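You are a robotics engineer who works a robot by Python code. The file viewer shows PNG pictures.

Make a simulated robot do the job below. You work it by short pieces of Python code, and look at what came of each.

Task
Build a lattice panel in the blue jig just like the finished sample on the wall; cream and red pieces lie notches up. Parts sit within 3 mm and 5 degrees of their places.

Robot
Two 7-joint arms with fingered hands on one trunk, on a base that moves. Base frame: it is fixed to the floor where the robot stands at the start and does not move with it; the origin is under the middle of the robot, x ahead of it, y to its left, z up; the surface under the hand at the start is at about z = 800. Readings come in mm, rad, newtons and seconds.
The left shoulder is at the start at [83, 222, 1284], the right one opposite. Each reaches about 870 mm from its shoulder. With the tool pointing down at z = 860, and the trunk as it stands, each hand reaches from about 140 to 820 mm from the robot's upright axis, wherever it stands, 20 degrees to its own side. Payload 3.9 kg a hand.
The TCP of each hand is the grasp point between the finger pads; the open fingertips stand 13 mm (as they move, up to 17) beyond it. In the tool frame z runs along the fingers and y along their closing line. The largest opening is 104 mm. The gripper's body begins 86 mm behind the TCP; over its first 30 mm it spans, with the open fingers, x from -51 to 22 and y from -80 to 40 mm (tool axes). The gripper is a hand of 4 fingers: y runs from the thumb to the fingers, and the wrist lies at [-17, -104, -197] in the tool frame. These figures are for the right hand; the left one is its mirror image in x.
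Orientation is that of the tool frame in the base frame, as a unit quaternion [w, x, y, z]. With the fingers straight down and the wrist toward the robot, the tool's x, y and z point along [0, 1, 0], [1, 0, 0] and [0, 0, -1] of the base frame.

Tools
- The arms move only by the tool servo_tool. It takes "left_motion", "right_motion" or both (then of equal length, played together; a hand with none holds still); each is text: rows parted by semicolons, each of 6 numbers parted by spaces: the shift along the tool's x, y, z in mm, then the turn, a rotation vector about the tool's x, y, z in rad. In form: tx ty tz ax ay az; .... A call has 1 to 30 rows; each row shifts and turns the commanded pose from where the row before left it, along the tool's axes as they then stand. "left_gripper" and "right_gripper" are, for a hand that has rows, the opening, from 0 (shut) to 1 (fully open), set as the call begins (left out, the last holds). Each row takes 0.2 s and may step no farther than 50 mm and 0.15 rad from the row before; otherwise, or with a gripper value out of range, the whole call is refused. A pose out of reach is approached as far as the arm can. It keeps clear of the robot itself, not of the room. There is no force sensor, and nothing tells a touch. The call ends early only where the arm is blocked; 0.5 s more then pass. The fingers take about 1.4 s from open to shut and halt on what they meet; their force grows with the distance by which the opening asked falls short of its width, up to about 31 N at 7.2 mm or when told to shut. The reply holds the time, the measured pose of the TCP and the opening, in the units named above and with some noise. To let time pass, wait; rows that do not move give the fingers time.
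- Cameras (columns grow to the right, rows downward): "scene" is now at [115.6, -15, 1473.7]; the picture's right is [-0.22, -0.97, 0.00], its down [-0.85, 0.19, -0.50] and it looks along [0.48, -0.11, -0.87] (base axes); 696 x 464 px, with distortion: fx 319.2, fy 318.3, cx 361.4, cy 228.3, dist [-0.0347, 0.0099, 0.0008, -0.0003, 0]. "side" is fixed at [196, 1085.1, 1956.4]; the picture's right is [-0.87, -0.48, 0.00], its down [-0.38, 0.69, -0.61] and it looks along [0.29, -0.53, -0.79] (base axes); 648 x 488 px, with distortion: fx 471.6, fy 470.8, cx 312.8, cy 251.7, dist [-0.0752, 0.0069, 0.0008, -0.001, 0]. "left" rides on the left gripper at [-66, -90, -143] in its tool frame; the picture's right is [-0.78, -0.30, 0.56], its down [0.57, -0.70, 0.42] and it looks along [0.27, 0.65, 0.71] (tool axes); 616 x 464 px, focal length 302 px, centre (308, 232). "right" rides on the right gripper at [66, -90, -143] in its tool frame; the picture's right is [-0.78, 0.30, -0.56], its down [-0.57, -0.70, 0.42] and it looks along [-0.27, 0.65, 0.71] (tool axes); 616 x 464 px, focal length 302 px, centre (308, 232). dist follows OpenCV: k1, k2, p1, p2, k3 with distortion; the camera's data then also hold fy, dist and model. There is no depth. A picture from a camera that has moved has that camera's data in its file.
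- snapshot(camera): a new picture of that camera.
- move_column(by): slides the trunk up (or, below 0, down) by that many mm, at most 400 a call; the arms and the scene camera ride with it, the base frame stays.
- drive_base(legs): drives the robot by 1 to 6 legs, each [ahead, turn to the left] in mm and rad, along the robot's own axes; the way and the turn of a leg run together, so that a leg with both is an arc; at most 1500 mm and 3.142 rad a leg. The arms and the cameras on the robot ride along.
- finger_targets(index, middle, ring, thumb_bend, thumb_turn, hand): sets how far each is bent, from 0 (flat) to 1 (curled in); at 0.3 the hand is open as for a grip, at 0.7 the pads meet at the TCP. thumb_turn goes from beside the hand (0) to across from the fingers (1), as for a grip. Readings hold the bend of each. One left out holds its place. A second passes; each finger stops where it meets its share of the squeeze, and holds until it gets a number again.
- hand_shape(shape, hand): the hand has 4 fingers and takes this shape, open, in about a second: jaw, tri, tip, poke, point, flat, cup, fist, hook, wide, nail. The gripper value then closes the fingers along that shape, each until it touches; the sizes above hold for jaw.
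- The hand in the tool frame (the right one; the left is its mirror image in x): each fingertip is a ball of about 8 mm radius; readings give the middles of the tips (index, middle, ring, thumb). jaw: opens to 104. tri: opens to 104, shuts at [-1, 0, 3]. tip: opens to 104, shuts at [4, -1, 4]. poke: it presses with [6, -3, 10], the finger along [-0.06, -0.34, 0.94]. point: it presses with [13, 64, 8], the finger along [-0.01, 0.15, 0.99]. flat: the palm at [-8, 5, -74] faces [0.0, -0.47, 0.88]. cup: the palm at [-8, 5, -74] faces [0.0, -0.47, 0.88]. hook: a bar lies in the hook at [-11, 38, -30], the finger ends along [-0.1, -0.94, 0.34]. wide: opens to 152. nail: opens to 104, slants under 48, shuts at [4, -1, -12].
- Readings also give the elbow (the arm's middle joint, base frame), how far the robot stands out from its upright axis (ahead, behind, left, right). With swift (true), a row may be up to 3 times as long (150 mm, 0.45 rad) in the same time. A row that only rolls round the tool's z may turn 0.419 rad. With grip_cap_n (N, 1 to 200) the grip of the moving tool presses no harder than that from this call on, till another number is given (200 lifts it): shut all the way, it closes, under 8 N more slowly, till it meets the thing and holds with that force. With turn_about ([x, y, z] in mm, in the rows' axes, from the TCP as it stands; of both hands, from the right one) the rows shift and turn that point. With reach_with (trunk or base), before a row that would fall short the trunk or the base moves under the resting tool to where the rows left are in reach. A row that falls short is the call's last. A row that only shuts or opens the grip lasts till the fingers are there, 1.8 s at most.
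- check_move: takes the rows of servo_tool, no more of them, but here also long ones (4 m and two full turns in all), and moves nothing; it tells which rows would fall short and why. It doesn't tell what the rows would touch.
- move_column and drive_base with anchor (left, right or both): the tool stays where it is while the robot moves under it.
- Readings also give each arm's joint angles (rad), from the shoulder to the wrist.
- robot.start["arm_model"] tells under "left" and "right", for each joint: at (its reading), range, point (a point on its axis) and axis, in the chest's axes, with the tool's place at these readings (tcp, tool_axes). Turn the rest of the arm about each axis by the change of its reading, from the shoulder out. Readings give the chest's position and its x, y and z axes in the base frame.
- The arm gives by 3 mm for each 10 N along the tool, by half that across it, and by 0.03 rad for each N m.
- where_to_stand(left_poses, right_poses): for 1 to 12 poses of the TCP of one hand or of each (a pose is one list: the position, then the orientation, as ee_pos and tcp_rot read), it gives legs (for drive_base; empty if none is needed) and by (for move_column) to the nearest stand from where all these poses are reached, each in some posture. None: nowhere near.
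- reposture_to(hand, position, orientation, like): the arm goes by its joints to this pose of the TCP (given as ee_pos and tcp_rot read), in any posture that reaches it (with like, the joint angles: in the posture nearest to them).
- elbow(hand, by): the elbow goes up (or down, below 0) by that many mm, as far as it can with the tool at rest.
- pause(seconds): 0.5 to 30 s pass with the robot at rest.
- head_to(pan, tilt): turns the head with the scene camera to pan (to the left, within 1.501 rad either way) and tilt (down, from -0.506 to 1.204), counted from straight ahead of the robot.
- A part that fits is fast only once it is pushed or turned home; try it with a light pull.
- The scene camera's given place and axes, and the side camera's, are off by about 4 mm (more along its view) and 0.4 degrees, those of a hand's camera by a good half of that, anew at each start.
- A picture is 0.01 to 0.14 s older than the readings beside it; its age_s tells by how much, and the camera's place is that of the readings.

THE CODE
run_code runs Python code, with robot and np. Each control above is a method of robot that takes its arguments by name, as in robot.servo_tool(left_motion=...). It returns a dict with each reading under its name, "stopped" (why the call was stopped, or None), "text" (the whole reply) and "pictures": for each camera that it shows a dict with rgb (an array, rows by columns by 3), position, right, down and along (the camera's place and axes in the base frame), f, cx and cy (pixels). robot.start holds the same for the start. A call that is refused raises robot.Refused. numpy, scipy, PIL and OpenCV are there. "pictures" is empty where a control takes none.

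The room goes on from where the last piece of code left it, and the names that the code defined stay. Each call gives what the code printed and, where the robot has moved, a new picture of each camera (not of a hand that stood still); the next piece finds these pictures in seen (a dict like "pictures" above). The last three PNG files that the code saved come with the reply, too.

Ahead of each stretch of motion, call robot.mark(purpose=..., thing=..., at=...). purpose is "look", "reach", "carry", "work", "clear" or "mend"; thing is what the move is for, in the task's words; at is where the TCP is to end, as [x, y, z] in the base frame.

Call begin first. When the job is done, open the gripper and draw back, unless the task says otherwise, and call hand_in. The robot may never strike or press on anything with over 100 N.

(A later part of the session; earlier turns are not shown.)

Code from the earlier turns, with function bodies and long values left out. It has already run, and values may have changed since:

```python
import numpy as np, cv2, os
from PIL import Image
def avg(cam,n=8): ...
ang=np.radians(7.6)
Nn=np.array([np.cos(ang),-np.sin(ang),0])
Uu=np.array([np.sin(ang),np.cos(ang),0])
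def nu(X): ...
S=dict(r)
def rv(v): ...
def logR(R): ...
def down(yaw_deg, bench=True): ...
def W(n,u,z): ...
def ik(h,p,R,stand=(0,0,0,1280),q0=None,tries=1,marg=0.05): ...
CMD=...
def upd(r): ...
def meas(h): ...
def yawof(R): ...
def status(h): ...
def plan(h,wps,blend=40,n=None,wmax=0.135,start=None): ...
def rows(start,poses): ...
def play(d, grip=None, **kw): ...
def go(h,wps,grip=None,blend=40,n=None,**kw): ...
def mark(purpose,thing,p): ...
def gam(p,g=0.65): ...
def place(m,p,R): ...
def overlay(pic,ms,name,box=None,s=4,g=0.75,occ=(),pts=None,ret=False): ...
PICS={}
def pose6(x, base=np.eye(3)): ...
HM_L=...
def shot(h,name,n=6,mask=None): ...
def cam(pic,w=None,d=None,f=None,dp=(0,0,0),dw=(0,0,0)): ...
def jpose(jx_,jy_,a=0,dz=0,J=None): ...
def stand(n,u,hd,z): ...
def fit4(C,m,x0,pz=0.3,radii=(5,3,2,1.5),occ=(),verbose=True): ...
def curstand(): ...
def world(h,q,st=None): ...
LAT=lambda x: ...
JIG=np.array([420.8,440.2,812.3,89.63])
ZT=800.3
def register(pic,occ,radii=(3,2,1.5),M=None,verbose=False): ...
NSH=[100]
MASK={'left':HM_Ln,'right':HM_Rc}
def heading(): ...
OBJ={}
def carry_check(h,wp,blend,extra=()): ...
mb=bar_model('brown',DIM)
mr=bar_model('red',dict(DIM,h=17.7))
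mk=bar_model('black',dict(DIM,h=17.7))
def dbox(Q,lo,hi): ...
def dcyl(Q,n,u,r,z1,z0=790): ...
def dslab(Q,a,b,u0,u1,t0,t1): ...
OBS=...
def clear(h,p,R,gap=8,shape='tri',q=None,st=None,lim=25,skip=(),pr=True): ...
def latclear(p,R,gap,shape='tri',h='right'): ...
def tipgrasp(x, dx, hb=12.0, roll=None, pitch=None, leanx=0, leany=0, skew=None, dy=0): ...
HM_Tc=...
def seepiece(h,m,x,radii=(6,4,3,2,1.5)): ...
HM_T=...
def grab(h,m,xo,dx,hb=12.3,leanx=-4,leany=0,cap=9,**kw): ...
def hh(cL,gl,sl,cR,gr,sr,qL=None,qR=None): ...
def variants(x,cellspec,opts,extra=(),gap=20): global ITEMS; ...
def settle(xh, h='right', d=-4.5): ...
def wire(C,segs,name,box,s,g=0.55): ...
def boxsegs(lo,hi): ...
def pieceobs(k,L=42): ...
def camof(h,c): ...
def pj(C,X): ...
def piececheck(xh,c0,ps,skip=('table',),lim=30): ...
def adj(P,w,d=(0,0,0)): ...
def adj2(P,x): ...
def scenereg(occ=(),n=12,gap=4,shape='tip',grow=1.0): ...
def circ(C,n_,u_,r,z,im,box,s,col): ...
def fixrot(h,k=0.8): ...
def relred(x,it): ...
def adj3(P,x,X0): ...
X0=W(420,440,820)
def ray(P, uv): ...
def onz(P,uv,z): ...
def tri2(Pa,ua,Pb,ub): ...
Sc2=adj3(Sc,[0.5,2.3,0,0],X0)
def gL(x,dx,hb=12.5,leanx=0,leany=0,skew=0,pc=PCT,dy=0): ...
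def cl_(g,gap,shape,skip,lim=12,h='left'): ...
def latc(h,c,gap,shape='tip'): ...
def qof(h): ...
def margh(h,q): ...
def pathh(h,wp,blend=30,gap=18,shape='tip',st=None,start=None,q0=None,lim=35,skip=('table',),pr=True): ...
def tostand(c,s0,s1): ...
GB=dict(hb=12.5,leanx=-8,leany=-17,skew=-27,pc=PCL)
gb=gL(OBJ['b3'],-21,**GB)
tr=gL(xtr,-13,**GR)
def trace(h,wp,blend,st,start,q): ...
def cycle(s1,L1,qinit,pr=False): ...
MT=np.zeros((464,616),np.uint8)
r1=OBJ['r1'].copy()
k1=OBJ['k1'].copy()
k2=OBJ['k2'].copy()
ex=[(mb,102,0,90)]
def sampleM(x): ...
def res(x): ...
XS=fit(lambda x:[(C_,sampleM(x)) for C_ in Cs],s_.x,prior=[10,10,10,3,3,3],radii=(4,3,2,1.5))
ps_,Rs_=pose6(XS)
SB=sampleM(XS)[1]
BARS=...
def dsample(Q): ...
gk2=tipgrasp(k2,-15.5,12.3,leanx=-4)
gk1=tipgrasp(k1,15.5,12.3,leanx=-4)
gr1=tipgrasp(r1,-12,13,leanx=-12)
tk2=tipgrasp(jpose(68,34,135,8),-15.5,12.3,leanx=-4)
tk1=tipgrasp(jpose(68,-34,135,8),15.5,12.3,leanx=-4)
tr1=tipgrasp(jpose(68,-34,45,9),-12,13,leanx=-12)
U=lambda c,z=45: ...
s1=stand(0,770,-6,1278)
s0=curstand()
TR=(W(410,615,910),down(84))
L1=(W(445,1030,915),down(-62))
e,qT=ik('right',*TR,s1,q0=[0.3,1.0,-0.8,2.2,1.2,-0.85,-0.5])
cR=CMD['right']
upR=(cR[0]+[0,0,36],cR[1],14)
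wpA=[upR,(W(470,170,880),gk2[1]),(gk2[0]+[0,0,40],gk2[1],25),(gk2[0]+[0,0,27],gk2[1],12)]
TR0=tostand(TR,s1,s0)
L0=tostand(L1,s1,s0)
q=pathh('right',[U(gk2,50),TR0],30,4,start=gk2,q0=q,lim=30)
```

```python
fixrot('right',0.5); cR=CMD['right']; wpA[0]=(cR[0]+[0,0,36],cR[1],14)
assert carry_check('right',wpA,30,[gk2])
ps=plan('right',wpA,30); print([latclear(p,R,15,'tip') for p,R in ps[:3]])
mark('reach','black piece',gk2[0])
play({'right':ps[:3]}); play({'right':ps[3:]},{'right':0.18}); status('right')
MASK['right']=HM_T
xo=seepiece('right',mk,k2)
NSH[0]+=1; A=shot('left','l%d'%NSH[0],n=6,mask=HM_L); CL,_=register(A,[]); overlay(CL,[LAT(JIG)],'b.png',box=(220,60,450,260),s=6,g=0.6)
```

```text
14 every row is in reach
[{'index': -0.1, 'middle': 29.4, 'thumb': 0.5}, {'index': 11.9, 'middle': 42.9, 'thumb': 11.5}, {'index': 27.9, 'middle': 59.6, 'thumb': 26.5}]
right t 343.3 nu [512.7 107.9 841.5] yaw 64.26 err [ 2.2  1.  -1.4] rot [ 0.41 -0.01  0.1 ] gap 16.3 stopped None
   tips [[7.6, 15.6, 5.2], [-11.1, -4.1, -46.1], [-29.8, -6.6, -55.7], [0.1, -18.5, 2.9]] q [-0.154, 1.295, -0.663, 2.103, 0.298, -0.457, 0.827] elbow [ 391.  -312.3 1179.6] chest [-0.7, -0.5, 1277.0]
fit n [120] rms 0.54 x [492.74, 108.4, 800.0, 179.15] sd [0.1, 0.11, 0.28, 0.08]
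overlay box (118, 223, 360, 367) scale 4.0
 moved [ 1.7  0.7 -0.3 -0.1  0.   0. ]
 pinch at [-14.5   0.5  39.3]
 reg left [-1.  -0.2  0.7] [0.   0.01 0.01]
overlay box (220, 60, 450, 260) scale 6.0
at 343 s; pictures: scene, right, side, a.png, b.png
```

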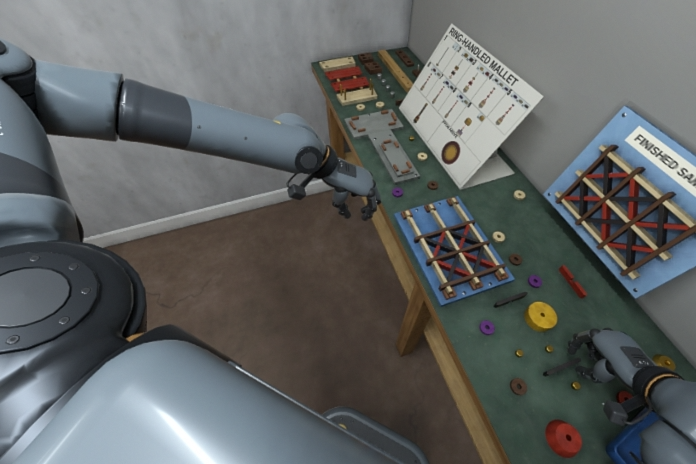

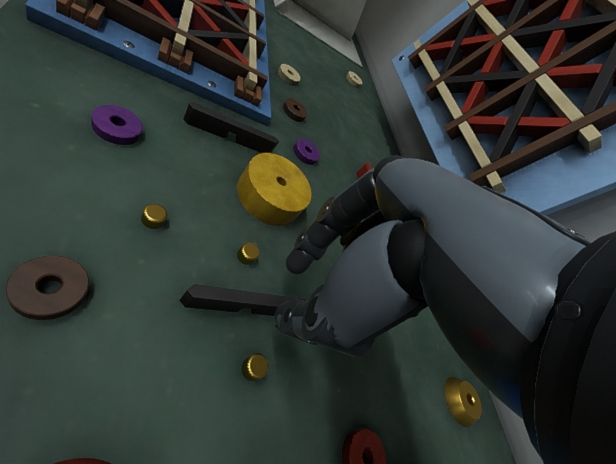

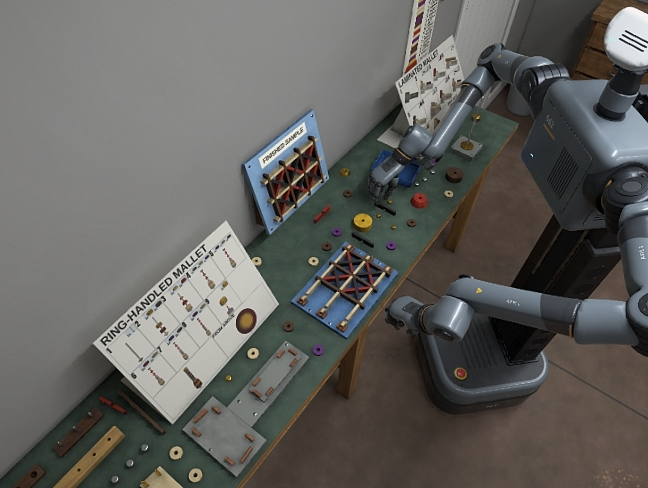

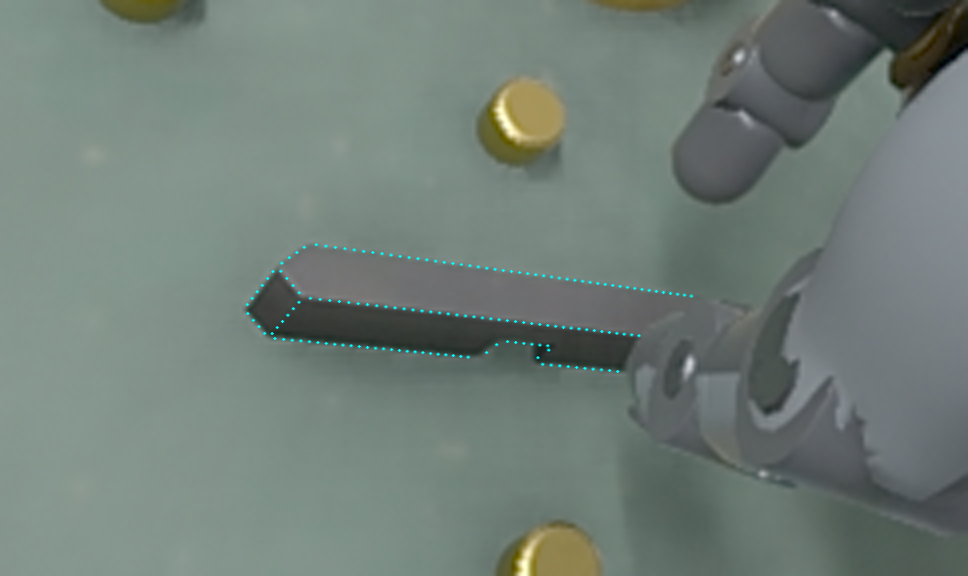

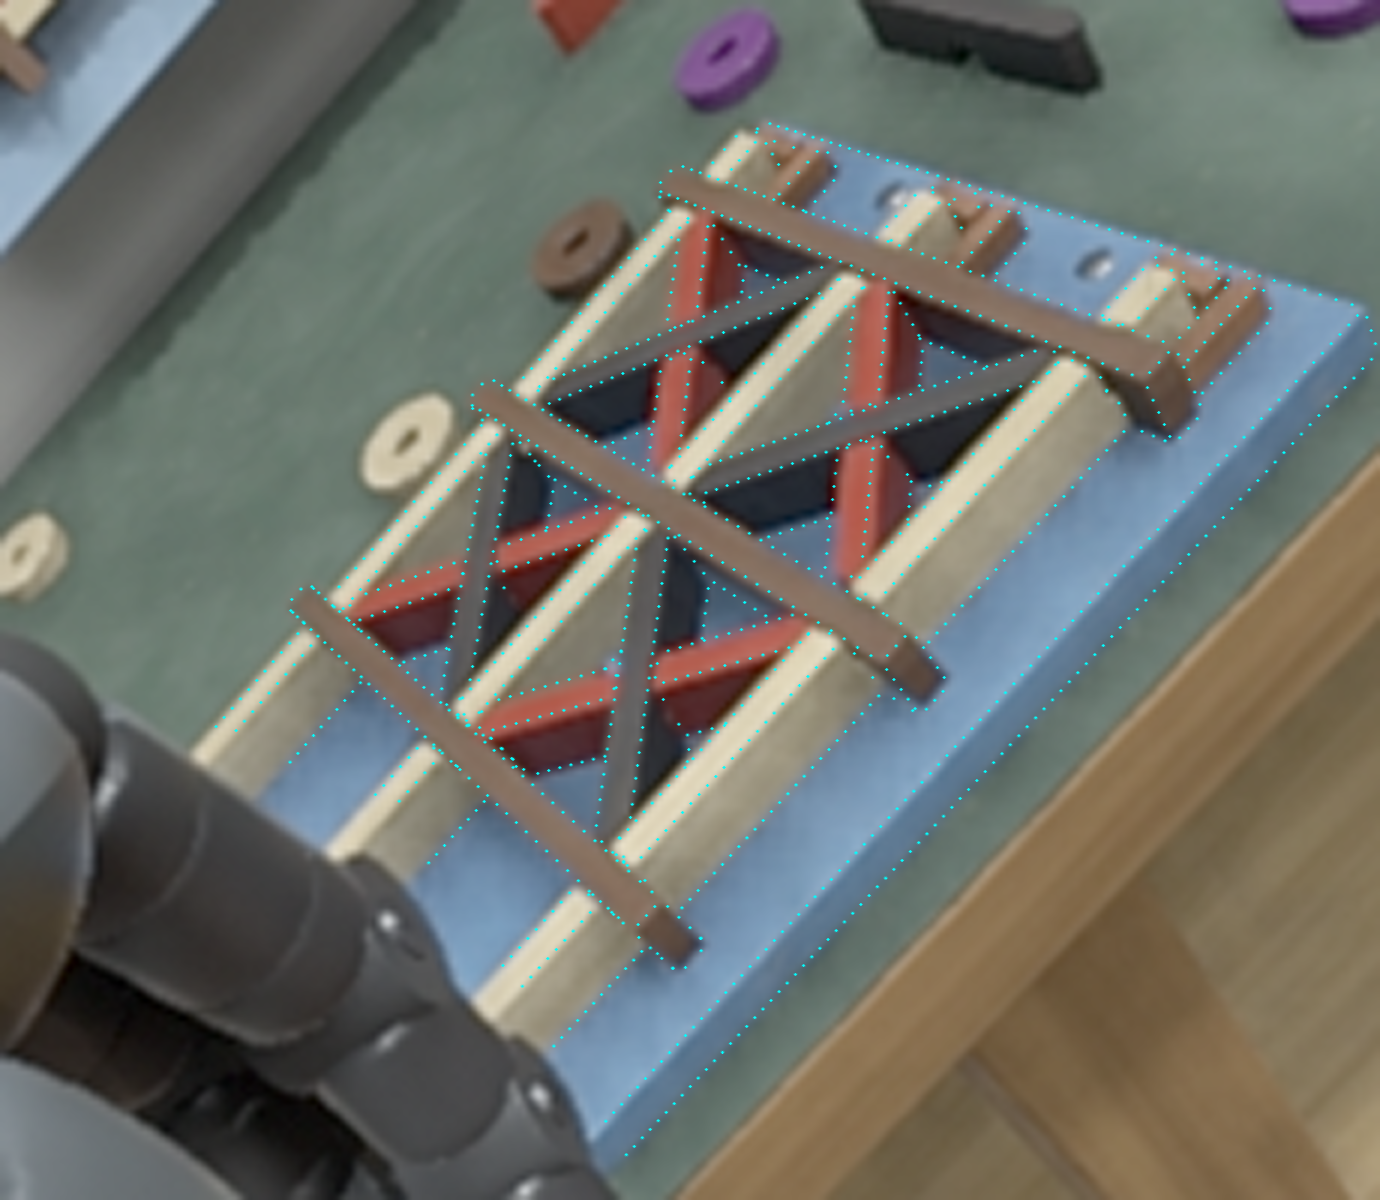

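```python
C=cam(PICS['r%d'%(NSH[0]-1)])
caps=[onz(C,uv,ZT+5) for uv in((255,367),(248,253),(154,216))]; print(caps)
OBS['brass']=lambda Q:np.min([dcyl(Q,c_[0],c_[1],7,811) for c_ in caps],0)
g=tipgrasp(xo,-15.5,12.3,leanx=-4); clear('right',*g,18,'tip',lim=30)
xk1=fit4(C,mk,k1,radii=(4,3,2,1.5))
assert clear('right',*g,18,'tip',pr=False)['brass'][0]>4
xh=grab('right',mk,xo,-15.5,leanx=-4,dy=0.3)
```

```text
[array([497.3,  70.5, 805.3]), array([493.1, 146.9, 805.3]), array([428.8, 160.6, 805.3])]
    {'table': (2.7, 'thumb'), 'brass': (4.4, 'thumb')}
fit n [128] rms 0.63 x [478.68, 266.11, 799.75, 179.48] sd [0.1, 0.33, 0.25, 0.14]
right t 344.5 nu [512.9 107.4 814.8] yaw 64.15 err [ 0.6  0.1 -1.1] rot [0.3  0.02 0.07] gap 16.3 stopped None
   tips [[7.6, 15.6, 5.2], [-11.1, -4.1, -46.1], [-29.8, -6.6, -55.7], [0.1, -18.5, 2.9]] q [-0.138, 1.218, -0.698, 2.021, 0.269, -0.435, 0.798] elbow [ 384.9 -305.6 1161.1] chest [-0.8, -0.6, 1277.0]
fit n [138] rms 0.46 x [492.58, 108.9, 799.39, 179.13, -0.12, 0.19] sd [0.15, 0.15, 0.34, 0.12, 0.18, 0.23]
 pinch at [-15.8   0.5  12.9] axis [ 0.908 -0.419  0.006] up [ 0.038  0.067 -0.997] score 0.88
overlay box (149, 214, 362, 355) scale 5.0
 moved [-0.2  0.5 -0.9 -0.  -0.1  0.2]
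right t 346.0 nu [512.8 107.4 814.8] yaw 64.29 err [ 0.5  0.1 -1.1] rot [0.44 0.1  0.22] gap 0.7 stopped None
   tips [[6.4, 7.9, 5.6], [-11.0, -4.2, -51.3], [-30.5, -6.9, -59.6], [-1.1, -8.9, 3.3]] q [-0.138, 1.218, -0.698, 2.021, 0.267, -0.435, 0.798] elbow [ 384.9 -305.6 1161.1] chest [-0.8, -0.6, 1277.0]
   [  0.86 102.69] [494.47 109.11 799.68 185.96  -0.28   0.67]
   [  0.86 102.67] [494.47 109.1  799.69 185.95  -0.28   0.7 ]
   [  0.86 102.59] [494.47 109.14 799.62 185.97  -0.3    0.64]
fit n [111] rms 0.46 x [494.47, 109.08, 799.78, 185.94, -0.3, 0.74] sd [0.2, 0.19, 0.48, 0.16, 0.21, 0.35]
 pinch at [-13.8   2.3  12.4] axis [ 0.852 -0.524  0.006] up [ 0.043  0.059 -0.997] score 0.86
overlay box (152, 222, 363, 349) scale 5.0
at 346 s; pictures: scene, right, side, a.png
```

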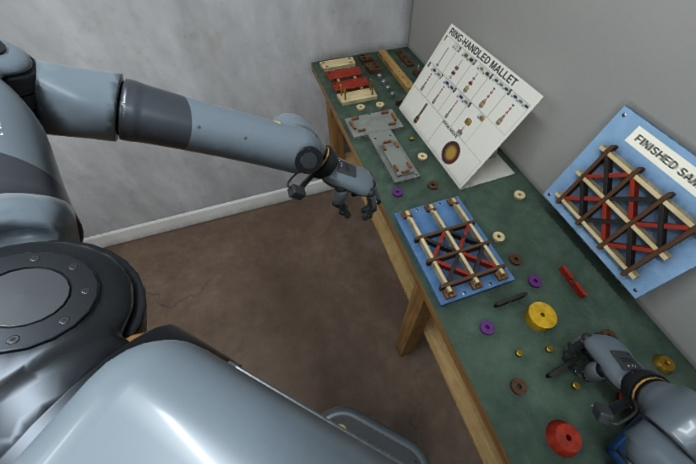

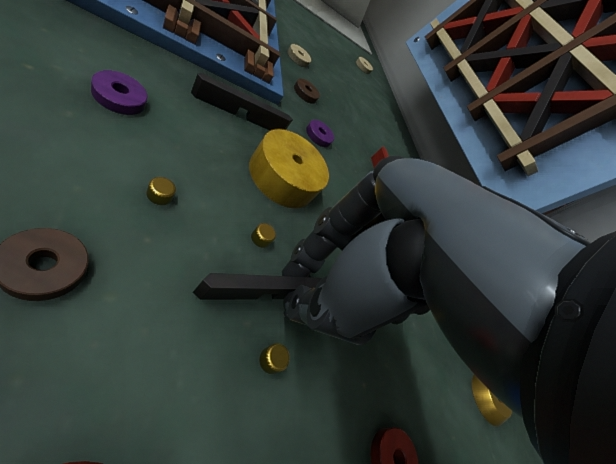

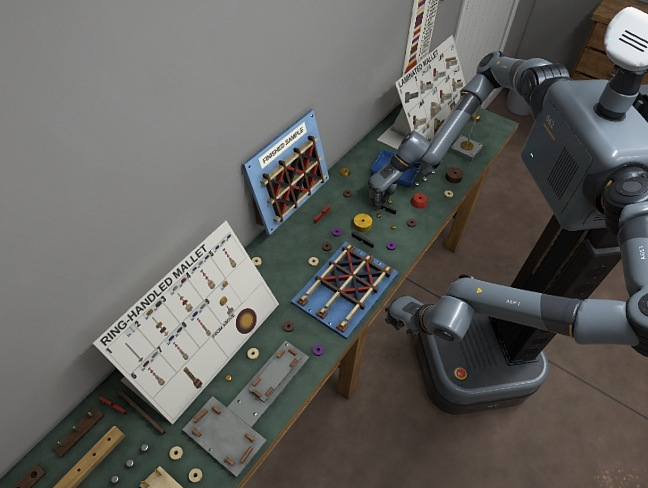

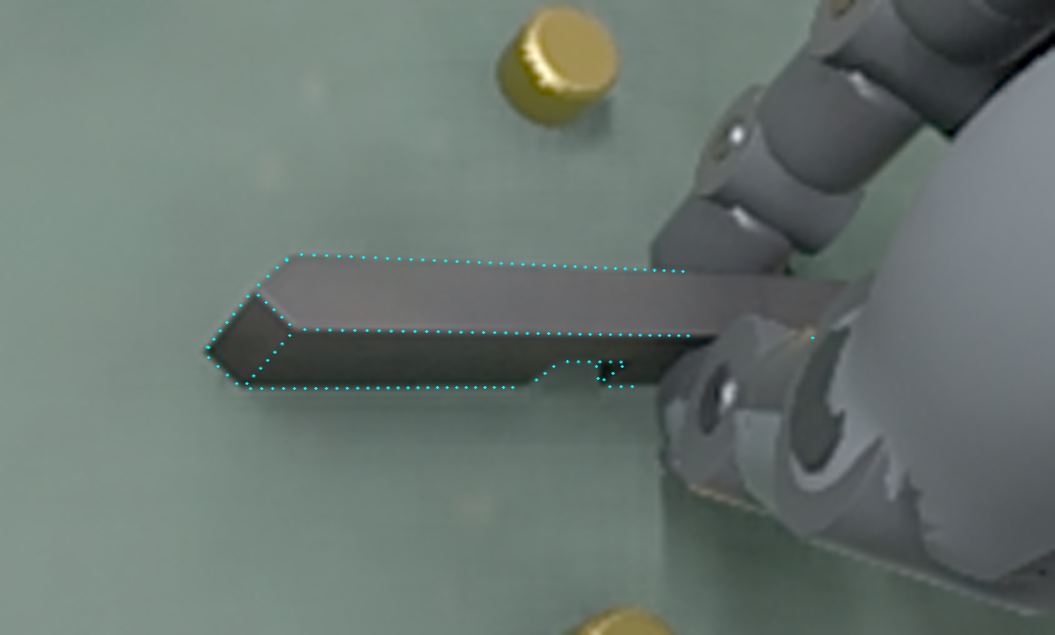

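```python
k1=xk1.copy(); k1[2]=ZT; OBJ['k1']=k1.copy()
xs_=settle(xh,d=-4); cK2=CMD['right']; xK2=xs_.copy()
s0=curstand(); s1=stand(0,770,-6,s0[3])
TR0=tostand(TR,s1,s0); L0=tostand(L1,s1,s0)
wr=[(cK2[0]+[0,0,50],cK2[1],15),TR0]; qR_=pathh('right',wr,30,4,lim=30); qL_=pathh('left',[L0],30,20,'tri'); piececheck(xs_,cK2,plan('right',wr,30)[1:])
def simdrive(legs,items,lim=110):
    s=curstand(); x,y,th=s[0],s[1],s[2]; worst={}
    for L,a in legs:
        for i in range(20):
            th+=a/40; x+=np.cos(th)*L/20; y+=np.sin(th)*L/20; th+=a/40; st=(x,y,th,s[3])
            for h,c,q,gap,shape in items:
                c_=tostand(c,s,st)
                for k,v in clear(h,*c_,gap,shape,q,st,skip=('table',),pr=False).items():
                    if (h,k) not in worst or v[0]<worst[h,k][0]: worst[h,k]=v+(round(np.degrees(th+ang)),)
    print('end',nu([x,y,0]),round(np.degrees(th+ang),1),{k:v for k,v in worst.items() if v[0]<lim})
legs=[[0,np.radians(90-heading())],[770,0],[0,np.radians(-96)]]
simdrive(legs,[('right',TR0,qR_,4,'tip'),('left',L0,qL_,104,'tip')],lim=70)
```

```text
13 rows q [ 0.81  1.26 -1.22  2.19  1.58 -0.74 -0.65] marg 0.25 dq 0.20 e 0.2 |q6|min 0.40 elbow [ 490. -178. 1232.] {'brass': (14.1, 'thumb')}
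   4 rows q [ 1.08  1.81 -1.69  2.25  1.89 -0.33 -0.69] marg 0.26 dq 0.11 e 0.3 |q6|min 0.33 elbow [-258.  449. 1347.] {}
   piece {'brass': 28.5}
end [ -0.7 769.3   0. ] -6.0 {('right', 'block'): (59.8, 'thumb', 61), ('left', 'block'): (31.7, 'thumb', 4), ('left', 'leftwall'): (41.4, 'fore', 42)}
at 346 s; pictures: none, as the robot has not moved
```

```python
print(onz(Sc2,(300+93/8,15+385/8),ZT),onz(Sc2,(300+862/8,15+258/8),ZT),onz(Sc2,(90,246),0),onz(Sc2,(250,208),0))
L1=(W(440,1000,915),down(-58)); L0=tostand(L1,s1,s0); qL_=pathh('left',[L0],30,20,'tri')
simdrive(legs,[('left',L0,qL_,104,'tip')],lim=90)
hv=(gb[0]-gb[1][:,2]*28,gb[1])
q=pathh('left',[(W(540,1095,885),gb[1]),(hv[0]+W(-5,25,8),gb[1]),hv,gb],25,17,st=s1,start=L1,q0=qL_,skip=('table','b3','footR'),lim=25)
```

```text
[ 331.8 1472.1  800.3] [ 783.6 1464.4  800.3] [-1046.6  1528.3     0. ] [-150.6 1492.4   -0. ]
   3 rows q [ 1.07  1.79 -1.77  2.34  1.34 -0.23 -0.14] marg 0.18 dq 0.16 e 0.3 |q6|min 0.23 elbow [-255.  452. 1342.] {}
end [ -0.7 769.3   0. ] -6.0 {('left', 'block'): (30.8, 'index', 18), ('left', 'leftwall'): (63.8, 'fore', 47)}
   7 rows q [ 0.99  0.88 -1.42  0.71  2.52 -1.13 -1.31] marg 0.30 dq 0.50 e 0.2 |q6|min 0.32 elbow [ 344. 1125. 1194.] {'signR': (12.0, 'index'), 'beam': (22.8, 'thumb'), 'r6': (15.7, 'ring')}
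at 346 s; pictures: none, as the robot has not moved
```

```python
pr=plan('right',wr,30); pl=plan('left',[(L0[0],L0[1],15)],30); pl=[CMD['left']]*(len(pr)-len(pl)-1)+pl+[pl[-1]]
t=robot.check_move(left_motion=rows(CMD['left'],pl),right_motion=rows(CMD['right'],pr))['text']; print(t.split('\n')[0]); assert t.startswith('every row')
mark('carry','black piece',TR[0])
play({'left':pl,'right':pr}); status('right'); status('left')
mark('reach','brown piece',gb[0])
upd(robot.hand_shape(shape='tip',hand='left'))
simdrive(legs,[('right',CMD['right'],qof('right'),4,'tip'),('left',CMD['left'],qof('left'),104,'tip')],lim=70)
```

```text
every row is in reach
right t 349.1 nu [381.1 215.9 911. ] yaw 134.22 err [0.  1.3 1. ] rot [0.36 0.36 0.09] gap 0.6 stopped None
   tips [[6.4, 7.9, 5.6], [-10.6, -3.0, -56.7], [-30.0, -5.0, -64.1], [-1.1, -8.9, 3.3]] q [0.799, 1.265, -1.213, 2.189, 1.59, -0.731, -0.667] elbow [ 488.1 -180.4 1235.5] chest [0.1, 0.8, 1278.7]
left t 349.1 nu [102.7 484.4 915.2] yaw -8.09 err [-2.1  0.   0.2] rot [-0.02 -0.16 -0.21] gap 19.8 stopped None
   tips [[-7.8, 17.9, 4.4], [11.4, 17.7, 3.8], [30.0, -7.0, -54.2], [0.5, -18.5, 2.3]] q [1.03, 1.789, -1.74, 2.339, 1.328, -0.229, -0.14] elbow [-257.5  450.7 1342.3] chest [0.1, 0.8, 1278.7]
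end [ -0.1 770.7   0. ] -6.0 {('right', 'block'): (59.6, 'thumb', 61), ('left', 'block'): (30.9, 'index', 18), ('left', 'leftwall'): (64.0, 'fore', 47)}
at 350 s; pictures: scene, right, left, side
```

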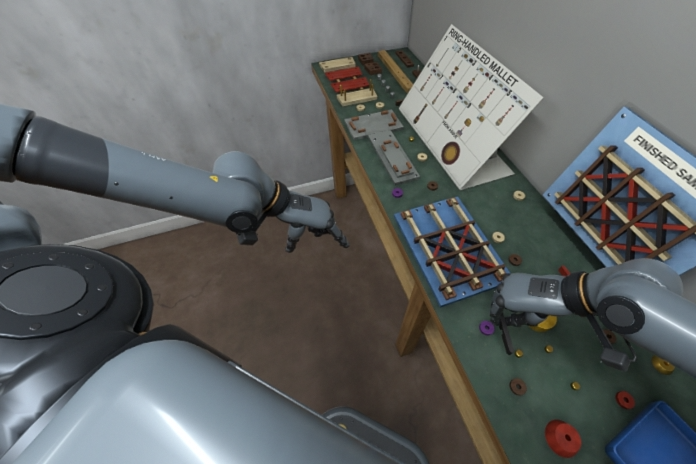

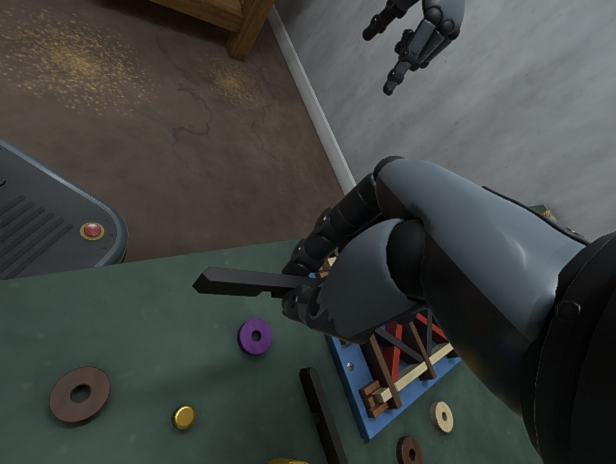

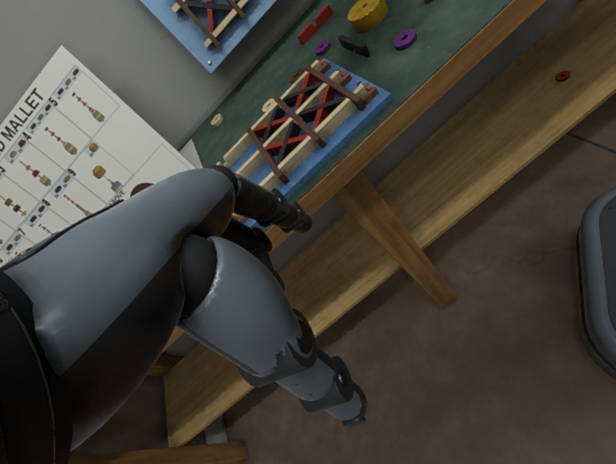

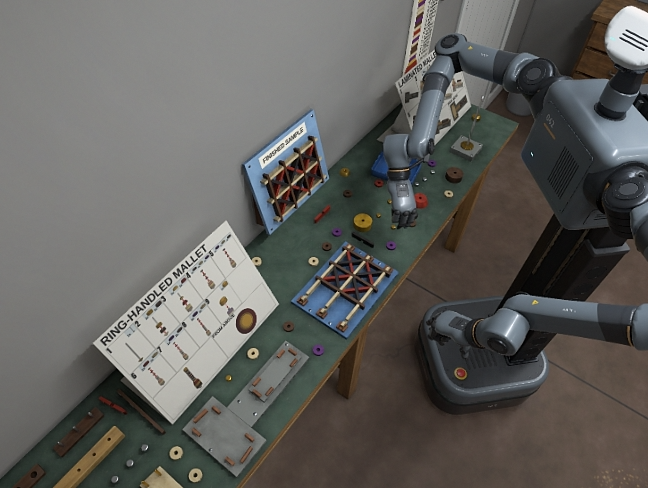

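```python
P=seen['right']; print([onz(P,uv,0) for uv in((238,57),(228,52),(245,57))]); print([onz(P,uv,150) for uv in((225,33),(130,0))])
Pl=seen['left']; print(onz(Pl,(447,307),0),onz(Pl,(245,457),0))
print(S.keys()); print([ (k,S[k]) for k in S if 'stands' in k or 'out' in k])
```

```text
[array([-1150.6,  1069.8,     0. ]), array([-1167.8,  1011. ,     0. ]), array([-1170.4,  1123.3,     0. ])]
[array([-1088.2,   909.1,   150. ]), array([-1084.7,   476.3,   150. ])]
[343.9 433.5   0. ] [ 363.  1378.8    0. ]
dict_keys(['stopped', 'text', 'clock', 'left_ee_pos', 'left_tcp_rot', 'left_finger_gap', 'left_shape', 'left_bend', 'left_fingertips', 'left_joint angles', 'left_elbow', 'right_ee_pos', 'right_tcp_rot', 'right_finger_gap', 'right_shape', 'right_bend', 'right_fingertips', 'right_joint angles', 'right_elbow', 'trunk travel left (down, up)', 'robot x, y, heading', 'stands out', 'chest position', 'chest axes', 'head pan, tilt', 'pictures', "left joints allow a turn about the tool's z of", "right joints allow a turn about the tool's z of", 'taken'])
[('stands out', [487.0, 238.0, 578.0, 537.0]), ("left joints allow a turn about the tool's z of", [0.0, 0.0]), ("right joints allow a turn about the tool's z of", [2.793, -3.142])]
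at 350 s; pictures: none, as the robot has not moved
```

```python
def drive(legs):
    t0=S['clock']; s0=curstand(); r=upd(robot.drive_base(legs=[[float(a),float(b)] for a,b in legs])); s1=curstand()
    for h in CMD:
        c=tostand(CMD[h],s0,s1); m=meas(h); CMD[h]=((c[0]+m[0])/2,rv(0.5*logR(m[1]@c[1].T))@c[1])
    print('drive took',round(S['clock']-t0,1),'heading',round(heading(),2),'base',nu([s1[0],s1[1],s1[3]]),r['stopped']); status('right'); status('left'); return r
legs=[[0,np.radians(90-heading())],[770,0],[0,np.radians(-96)]]
r=drive(legs)
```

```text
drive took 10.4 heading -5.83 base [  -3.   775.3 1279.8] None
right t 360.4 nu [405.8 620.7 909.3] yaw 84.05 err [-0.1 -0.2 -0.4] rot [ 0.23 -0.03 -0.06] gap 0.3 stopped None
   tips [[6.8, 7.3, 5.6], [-10.6, -3.0, -56.7], [-30.0, -5.0, -64.1], [-0.6, -10.1, 3.2]] q [0.798, 1.265, -1.211, 2.187, 1.59, -0.731, -0.668] elbow [ 171.7  285.5 1232.3] chest [99.6, 768.9, 1279.8]
left t 360.4 nu [ 434.7 1006.9  916.1] yaw -58.39 err [-0.1  0.4  0.6] rot [-0.11 -0.02 -0.28] gap 104.1 stopped None
   tips [[-11.6, 57.6, 2.3], [11.5, -2.9, -45.4], [30.0, -7.0, -54.2], [-1.1, -59.5, 0.3]] q [1.038, 1.787, -1.738, 2.335, 1.368, -0.234, -0.175] elbow [ 178.9 1260.8 1344.3] chest [99.6, 768.9, 1279.8]
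at 360 s; pictures: scene, right, left, side
```

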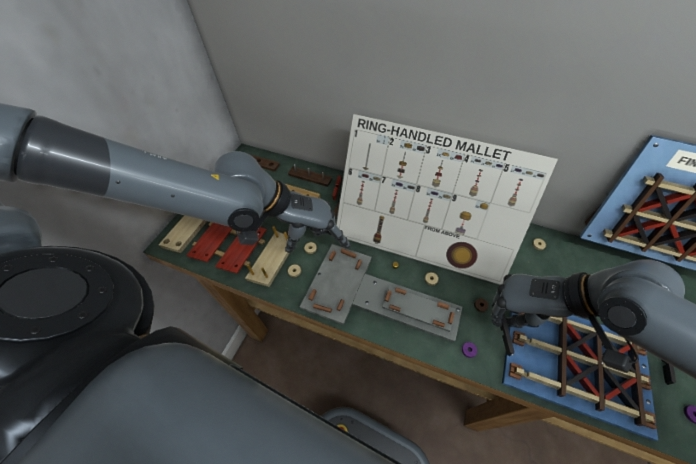

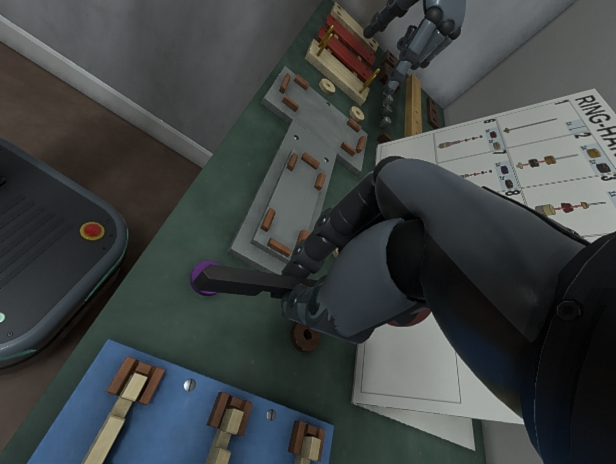

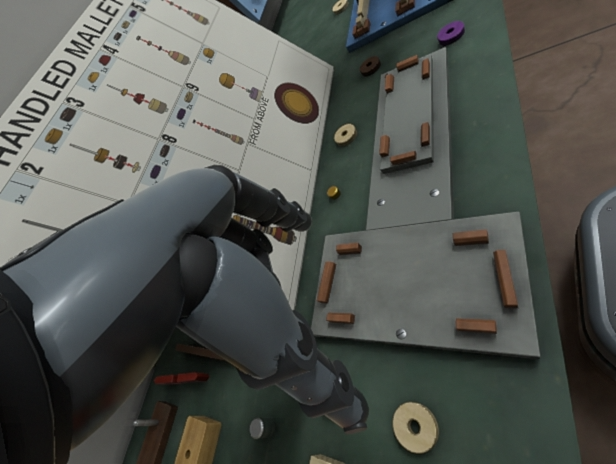

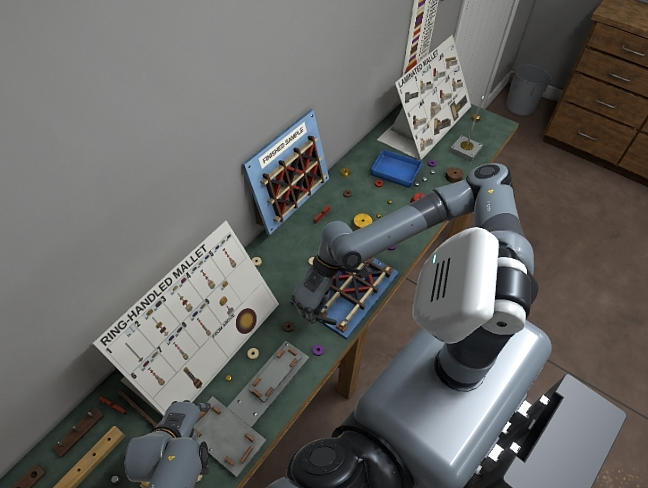

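```python
mir=lambda M:[[(616-a,b) for a,b in P_] for P_ in M]
HM_TL=mir(HM_T); HM_TLc=mir(HM_Tc)
NSH[0]+=1; BL=shot('left','l%d'%NSH[0],n=8); AR=shot('right','r%d'%NSH[0],n=8,mask=HM_Tc); CL=cam(BL)
CRr,d=register(AR,[],radii=(8,5,3,2,1.5)); CR=cam(AR)
signsegs=[((532,596,800),(532,1022.5,800)),((532,1022.5,800),(690,1022.5,1066)),((690,1022.5,1066),(690,596,1066)),((532,596,800),(690,596,1066))]
segs=signsegs+[(nu(a),nu(b)) for k,m in(('b3',mb),('r6',mr)) for a,b in place(m,*pose6(OBJ[k]))[0] if np.linalg.norm(a-b)>15]+boxsegs((603,1110,800),(638,1200,825))+boxsegs((685,1109,800),(718,1240,810))+[((704,1130,810),(704,1130,850))]
wire(CL,segs,'a.png',(100,0,400,464),2.6); wire(CR,signsegs+boxsegs((343,1107,800),(488,1168,822))+[((n_,u_,822),(n_,u_,872)) for n_,u_ in((468,1121),(471,1155),(360,1121),(360,1155))],'b.png',(250,0,616,464),2.6)
Sc=avg('scene',10); PICS['scene360']=Sc; wire(adj3(Sc,[0.5,2.3,0,0],X0),segs,'c.png',(240,90,440,290),6)
```

```text
reg right [-0.7 -0.7 -0.7] [ 0.01 -0.   -0.02]
at 360 s; pictures: a.png, b.png, c.png
```

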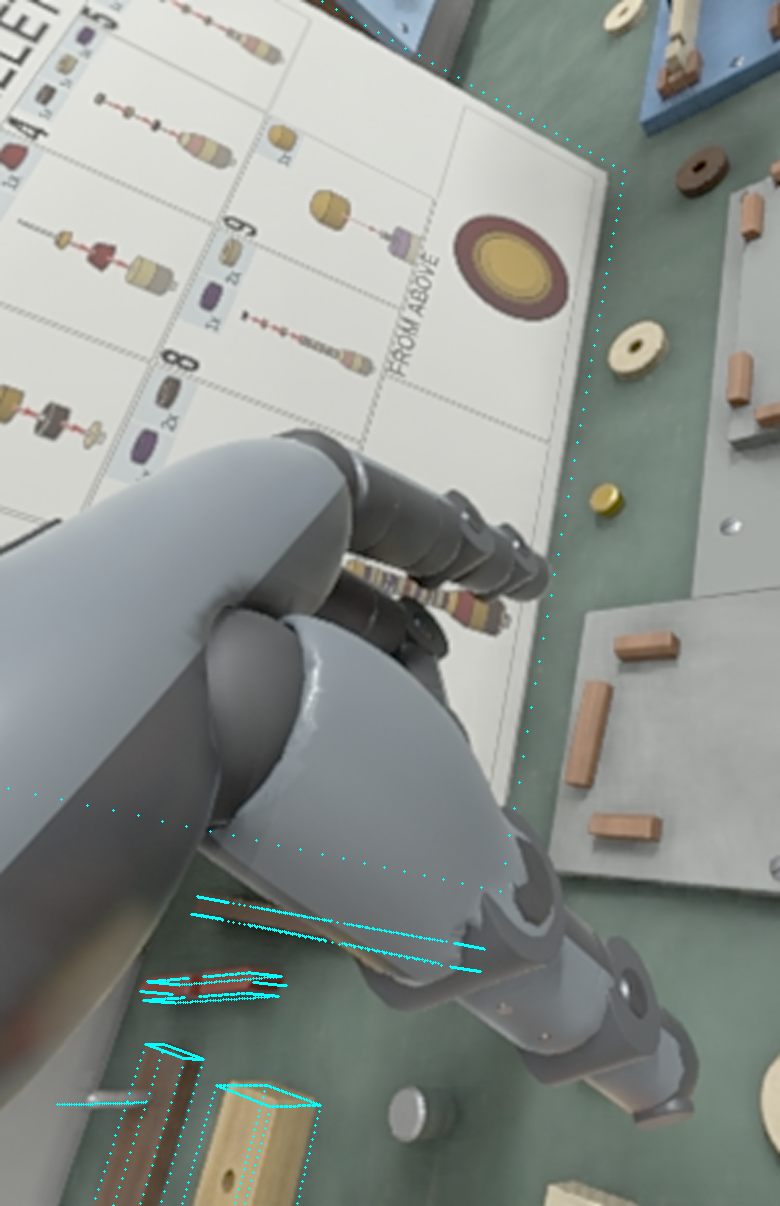

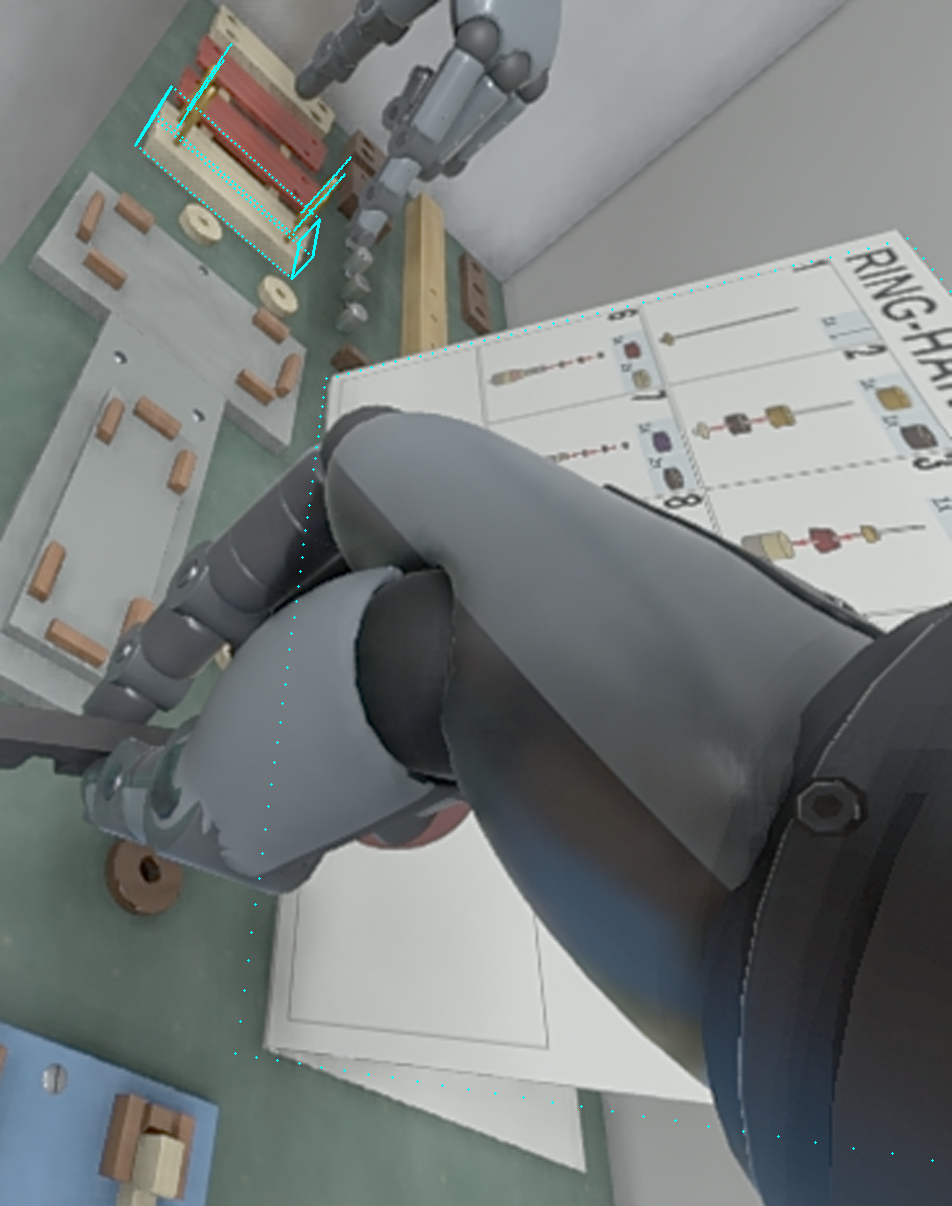

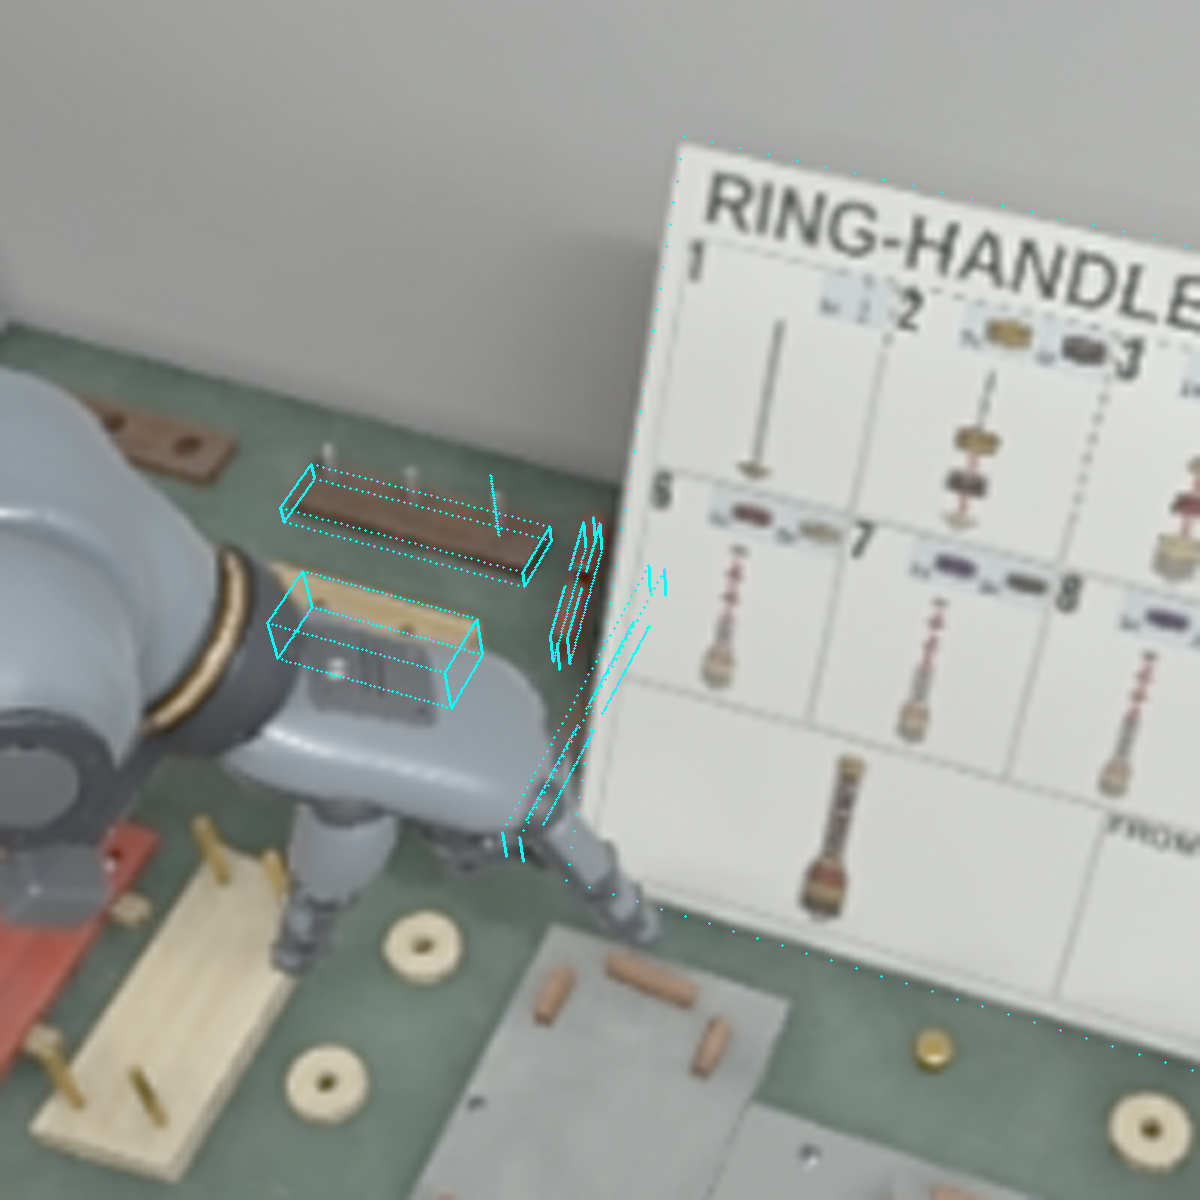

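```python
OBS['signR']=lambda Q:np.minimum(dslab(Q,(532,800),(691,1064),800,1023.5,0,6),dslab(Q,(538,800),(697,1064),596,800,0,12))
gb=gL(OBJ['b3'],-21,**GB); hv=(gb[0]-gb[1][:,2]*28,gb[1]); H1=(hv[0]+W(-2,14,4),gb[1])
wl=[(W(520,1085,900),gb[1],30),(H1[0]+W(-12,12,8),gb[1],20),(H1[0],gb[1],12)]
q=pathh('left',wl,25,104,skip=('table','b3','footR'),lim=30)
q=pathh('left',wl,25,17,skip=('table','b3','footR'),lim=30)
for i,c_ in enumerate(plan('left',wl,25)): print(i,nu(c_[0]).round(),cl_(c_,max(104-75*0.2*(i+1)*0.9,17),'tip',('table',),30))
print(carry_check('left',wl,25,[hv,gb]))
```

```text
11 rows q [ 1.02  0.91 -1.39  0.72  2.49 -1.18 -1.29] marg 0.26 dq 0.46 e 0.3 |q6|min 0.30 elbow [ 341. 1137. 1208.] {'signR': (-7.7, 'index'), 'beam': (19.0, 'thumb'), 'block': (21.2, 'thumb')}
   11 rows q [ 1.02  0.91 -1.39  0.72  2.49 -1.18 -1.29] marg 0.26 dq 0.46 e 0.3 |q6|min 0.30 elbow [ 341. 1137. 1208.] {'signR': (13.8, 'index'), 'beam': (24.1, 'thumb')}
0 [ 445. 1016.  914.] {}
1 [ 467. 1036.  910.] {}
2 [ 488. 1056.  906.] {}
3 [ 509. 1074.  902.] {'block': (29.3, 'thumb')}
4 [ 530. 1083.  893.] {}
5 [ 548. 1082.  883.] {}
6 [ 564. 1081.  873.] {'signR': (27.4, 'index')}
7 [ 581. 1079.  863.] {'signR': (21.5, 'index')}
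8 [ 596. 1076.  853.] {'signR': (18.1, 'index'), 'beam': (26.3, 'thumb'), 'b3': (26.1, 'index')}
9 [ 605. 1069.  848.] {'signR': (14.2, 'index'), 'beam': (24.1, 'thumb'), 'b3': (19.5, 'index')}
10 [ 608. 1066.  845.] {'signR': (13.8, 'index'), 'beam': (25.1, 'thumb'), 'b3': (17.0, 'index')}
12 every row is in reach
True
at 360 s; pictures: scene, side
```

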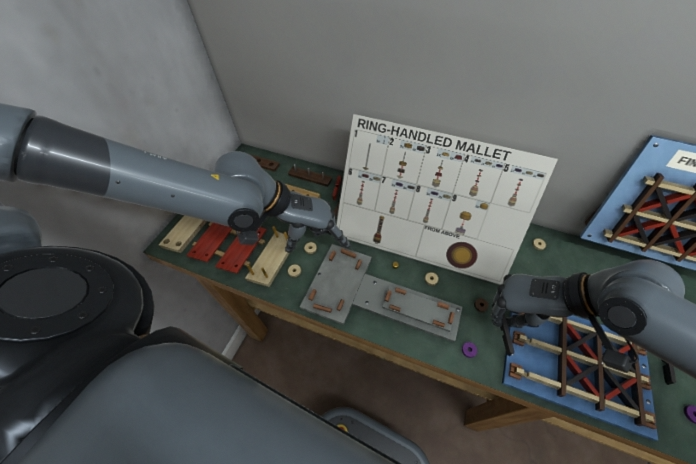

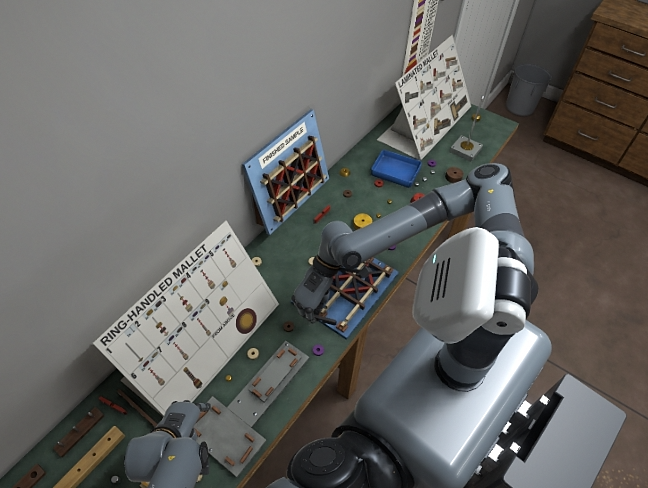

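```python
mark('reach','brown piece',gb[0])
go('left',wl,blend=25,grip=0.165)
MASK['left']=HM_TL
NSH[0]+=1; BL=shot('left','l%d'%NSH[0],n=8,mask=HM_TL); CL=cam(BL)
xb=fit4(CL,mb,OBJ['b3'],radii=(6,4,3,2,1.5))
im=overlay(CL,[place(mb,*pose6(xb))],'a.png',box=(150,100,560,440),s=3.5,g=0.55,pts=[(CL['tcp']+CL['Rt']@t,8) for t in S['left_fingertips']])
wire(CL,signsegs+[((535,1024.5,802),(726,1024.5,802))],'b.png',(0,0,616,464),2.2)
M_=cv2.resize(gam(BL,0.6),None,fx=2,fy=2); cv2.polylines(M_,[np.array(HM_TL[0],np.int32)*2],True,(255,255,0),1); Image.fromarray(M_).save('c.png')
```

```text
left t 363.1 nu [ 608.  1066.5  844. ] yaw -64.94 err [-0.5  0.8 -1.2] rot [-0.2  -0.19 -0.17] gap 15.0 stopped None
   tips [[-8.0, 12.6, 1.9], [11.9, -4.1, -46.9], [30.3, -6.3, -55.0], [0.0, -14.3, 2.5]] q [0.991, 0.913, -1.323, 0.721, 2.428, -1.19, -1.274] elbow [ 337.9 1139.8 1206.3] chest [99.6, 768.5, 1279.8]
fit n [113] rms 0.54 x [617.8, 1045.3, 800.09, -0.48] sd [0.09, 0.16, 0.29, 0.09]
overlay box (150, 100, 560, 440) scale 3.5
at 363 s; pictures: scene, left, side, a.png, b.png, c.png
```

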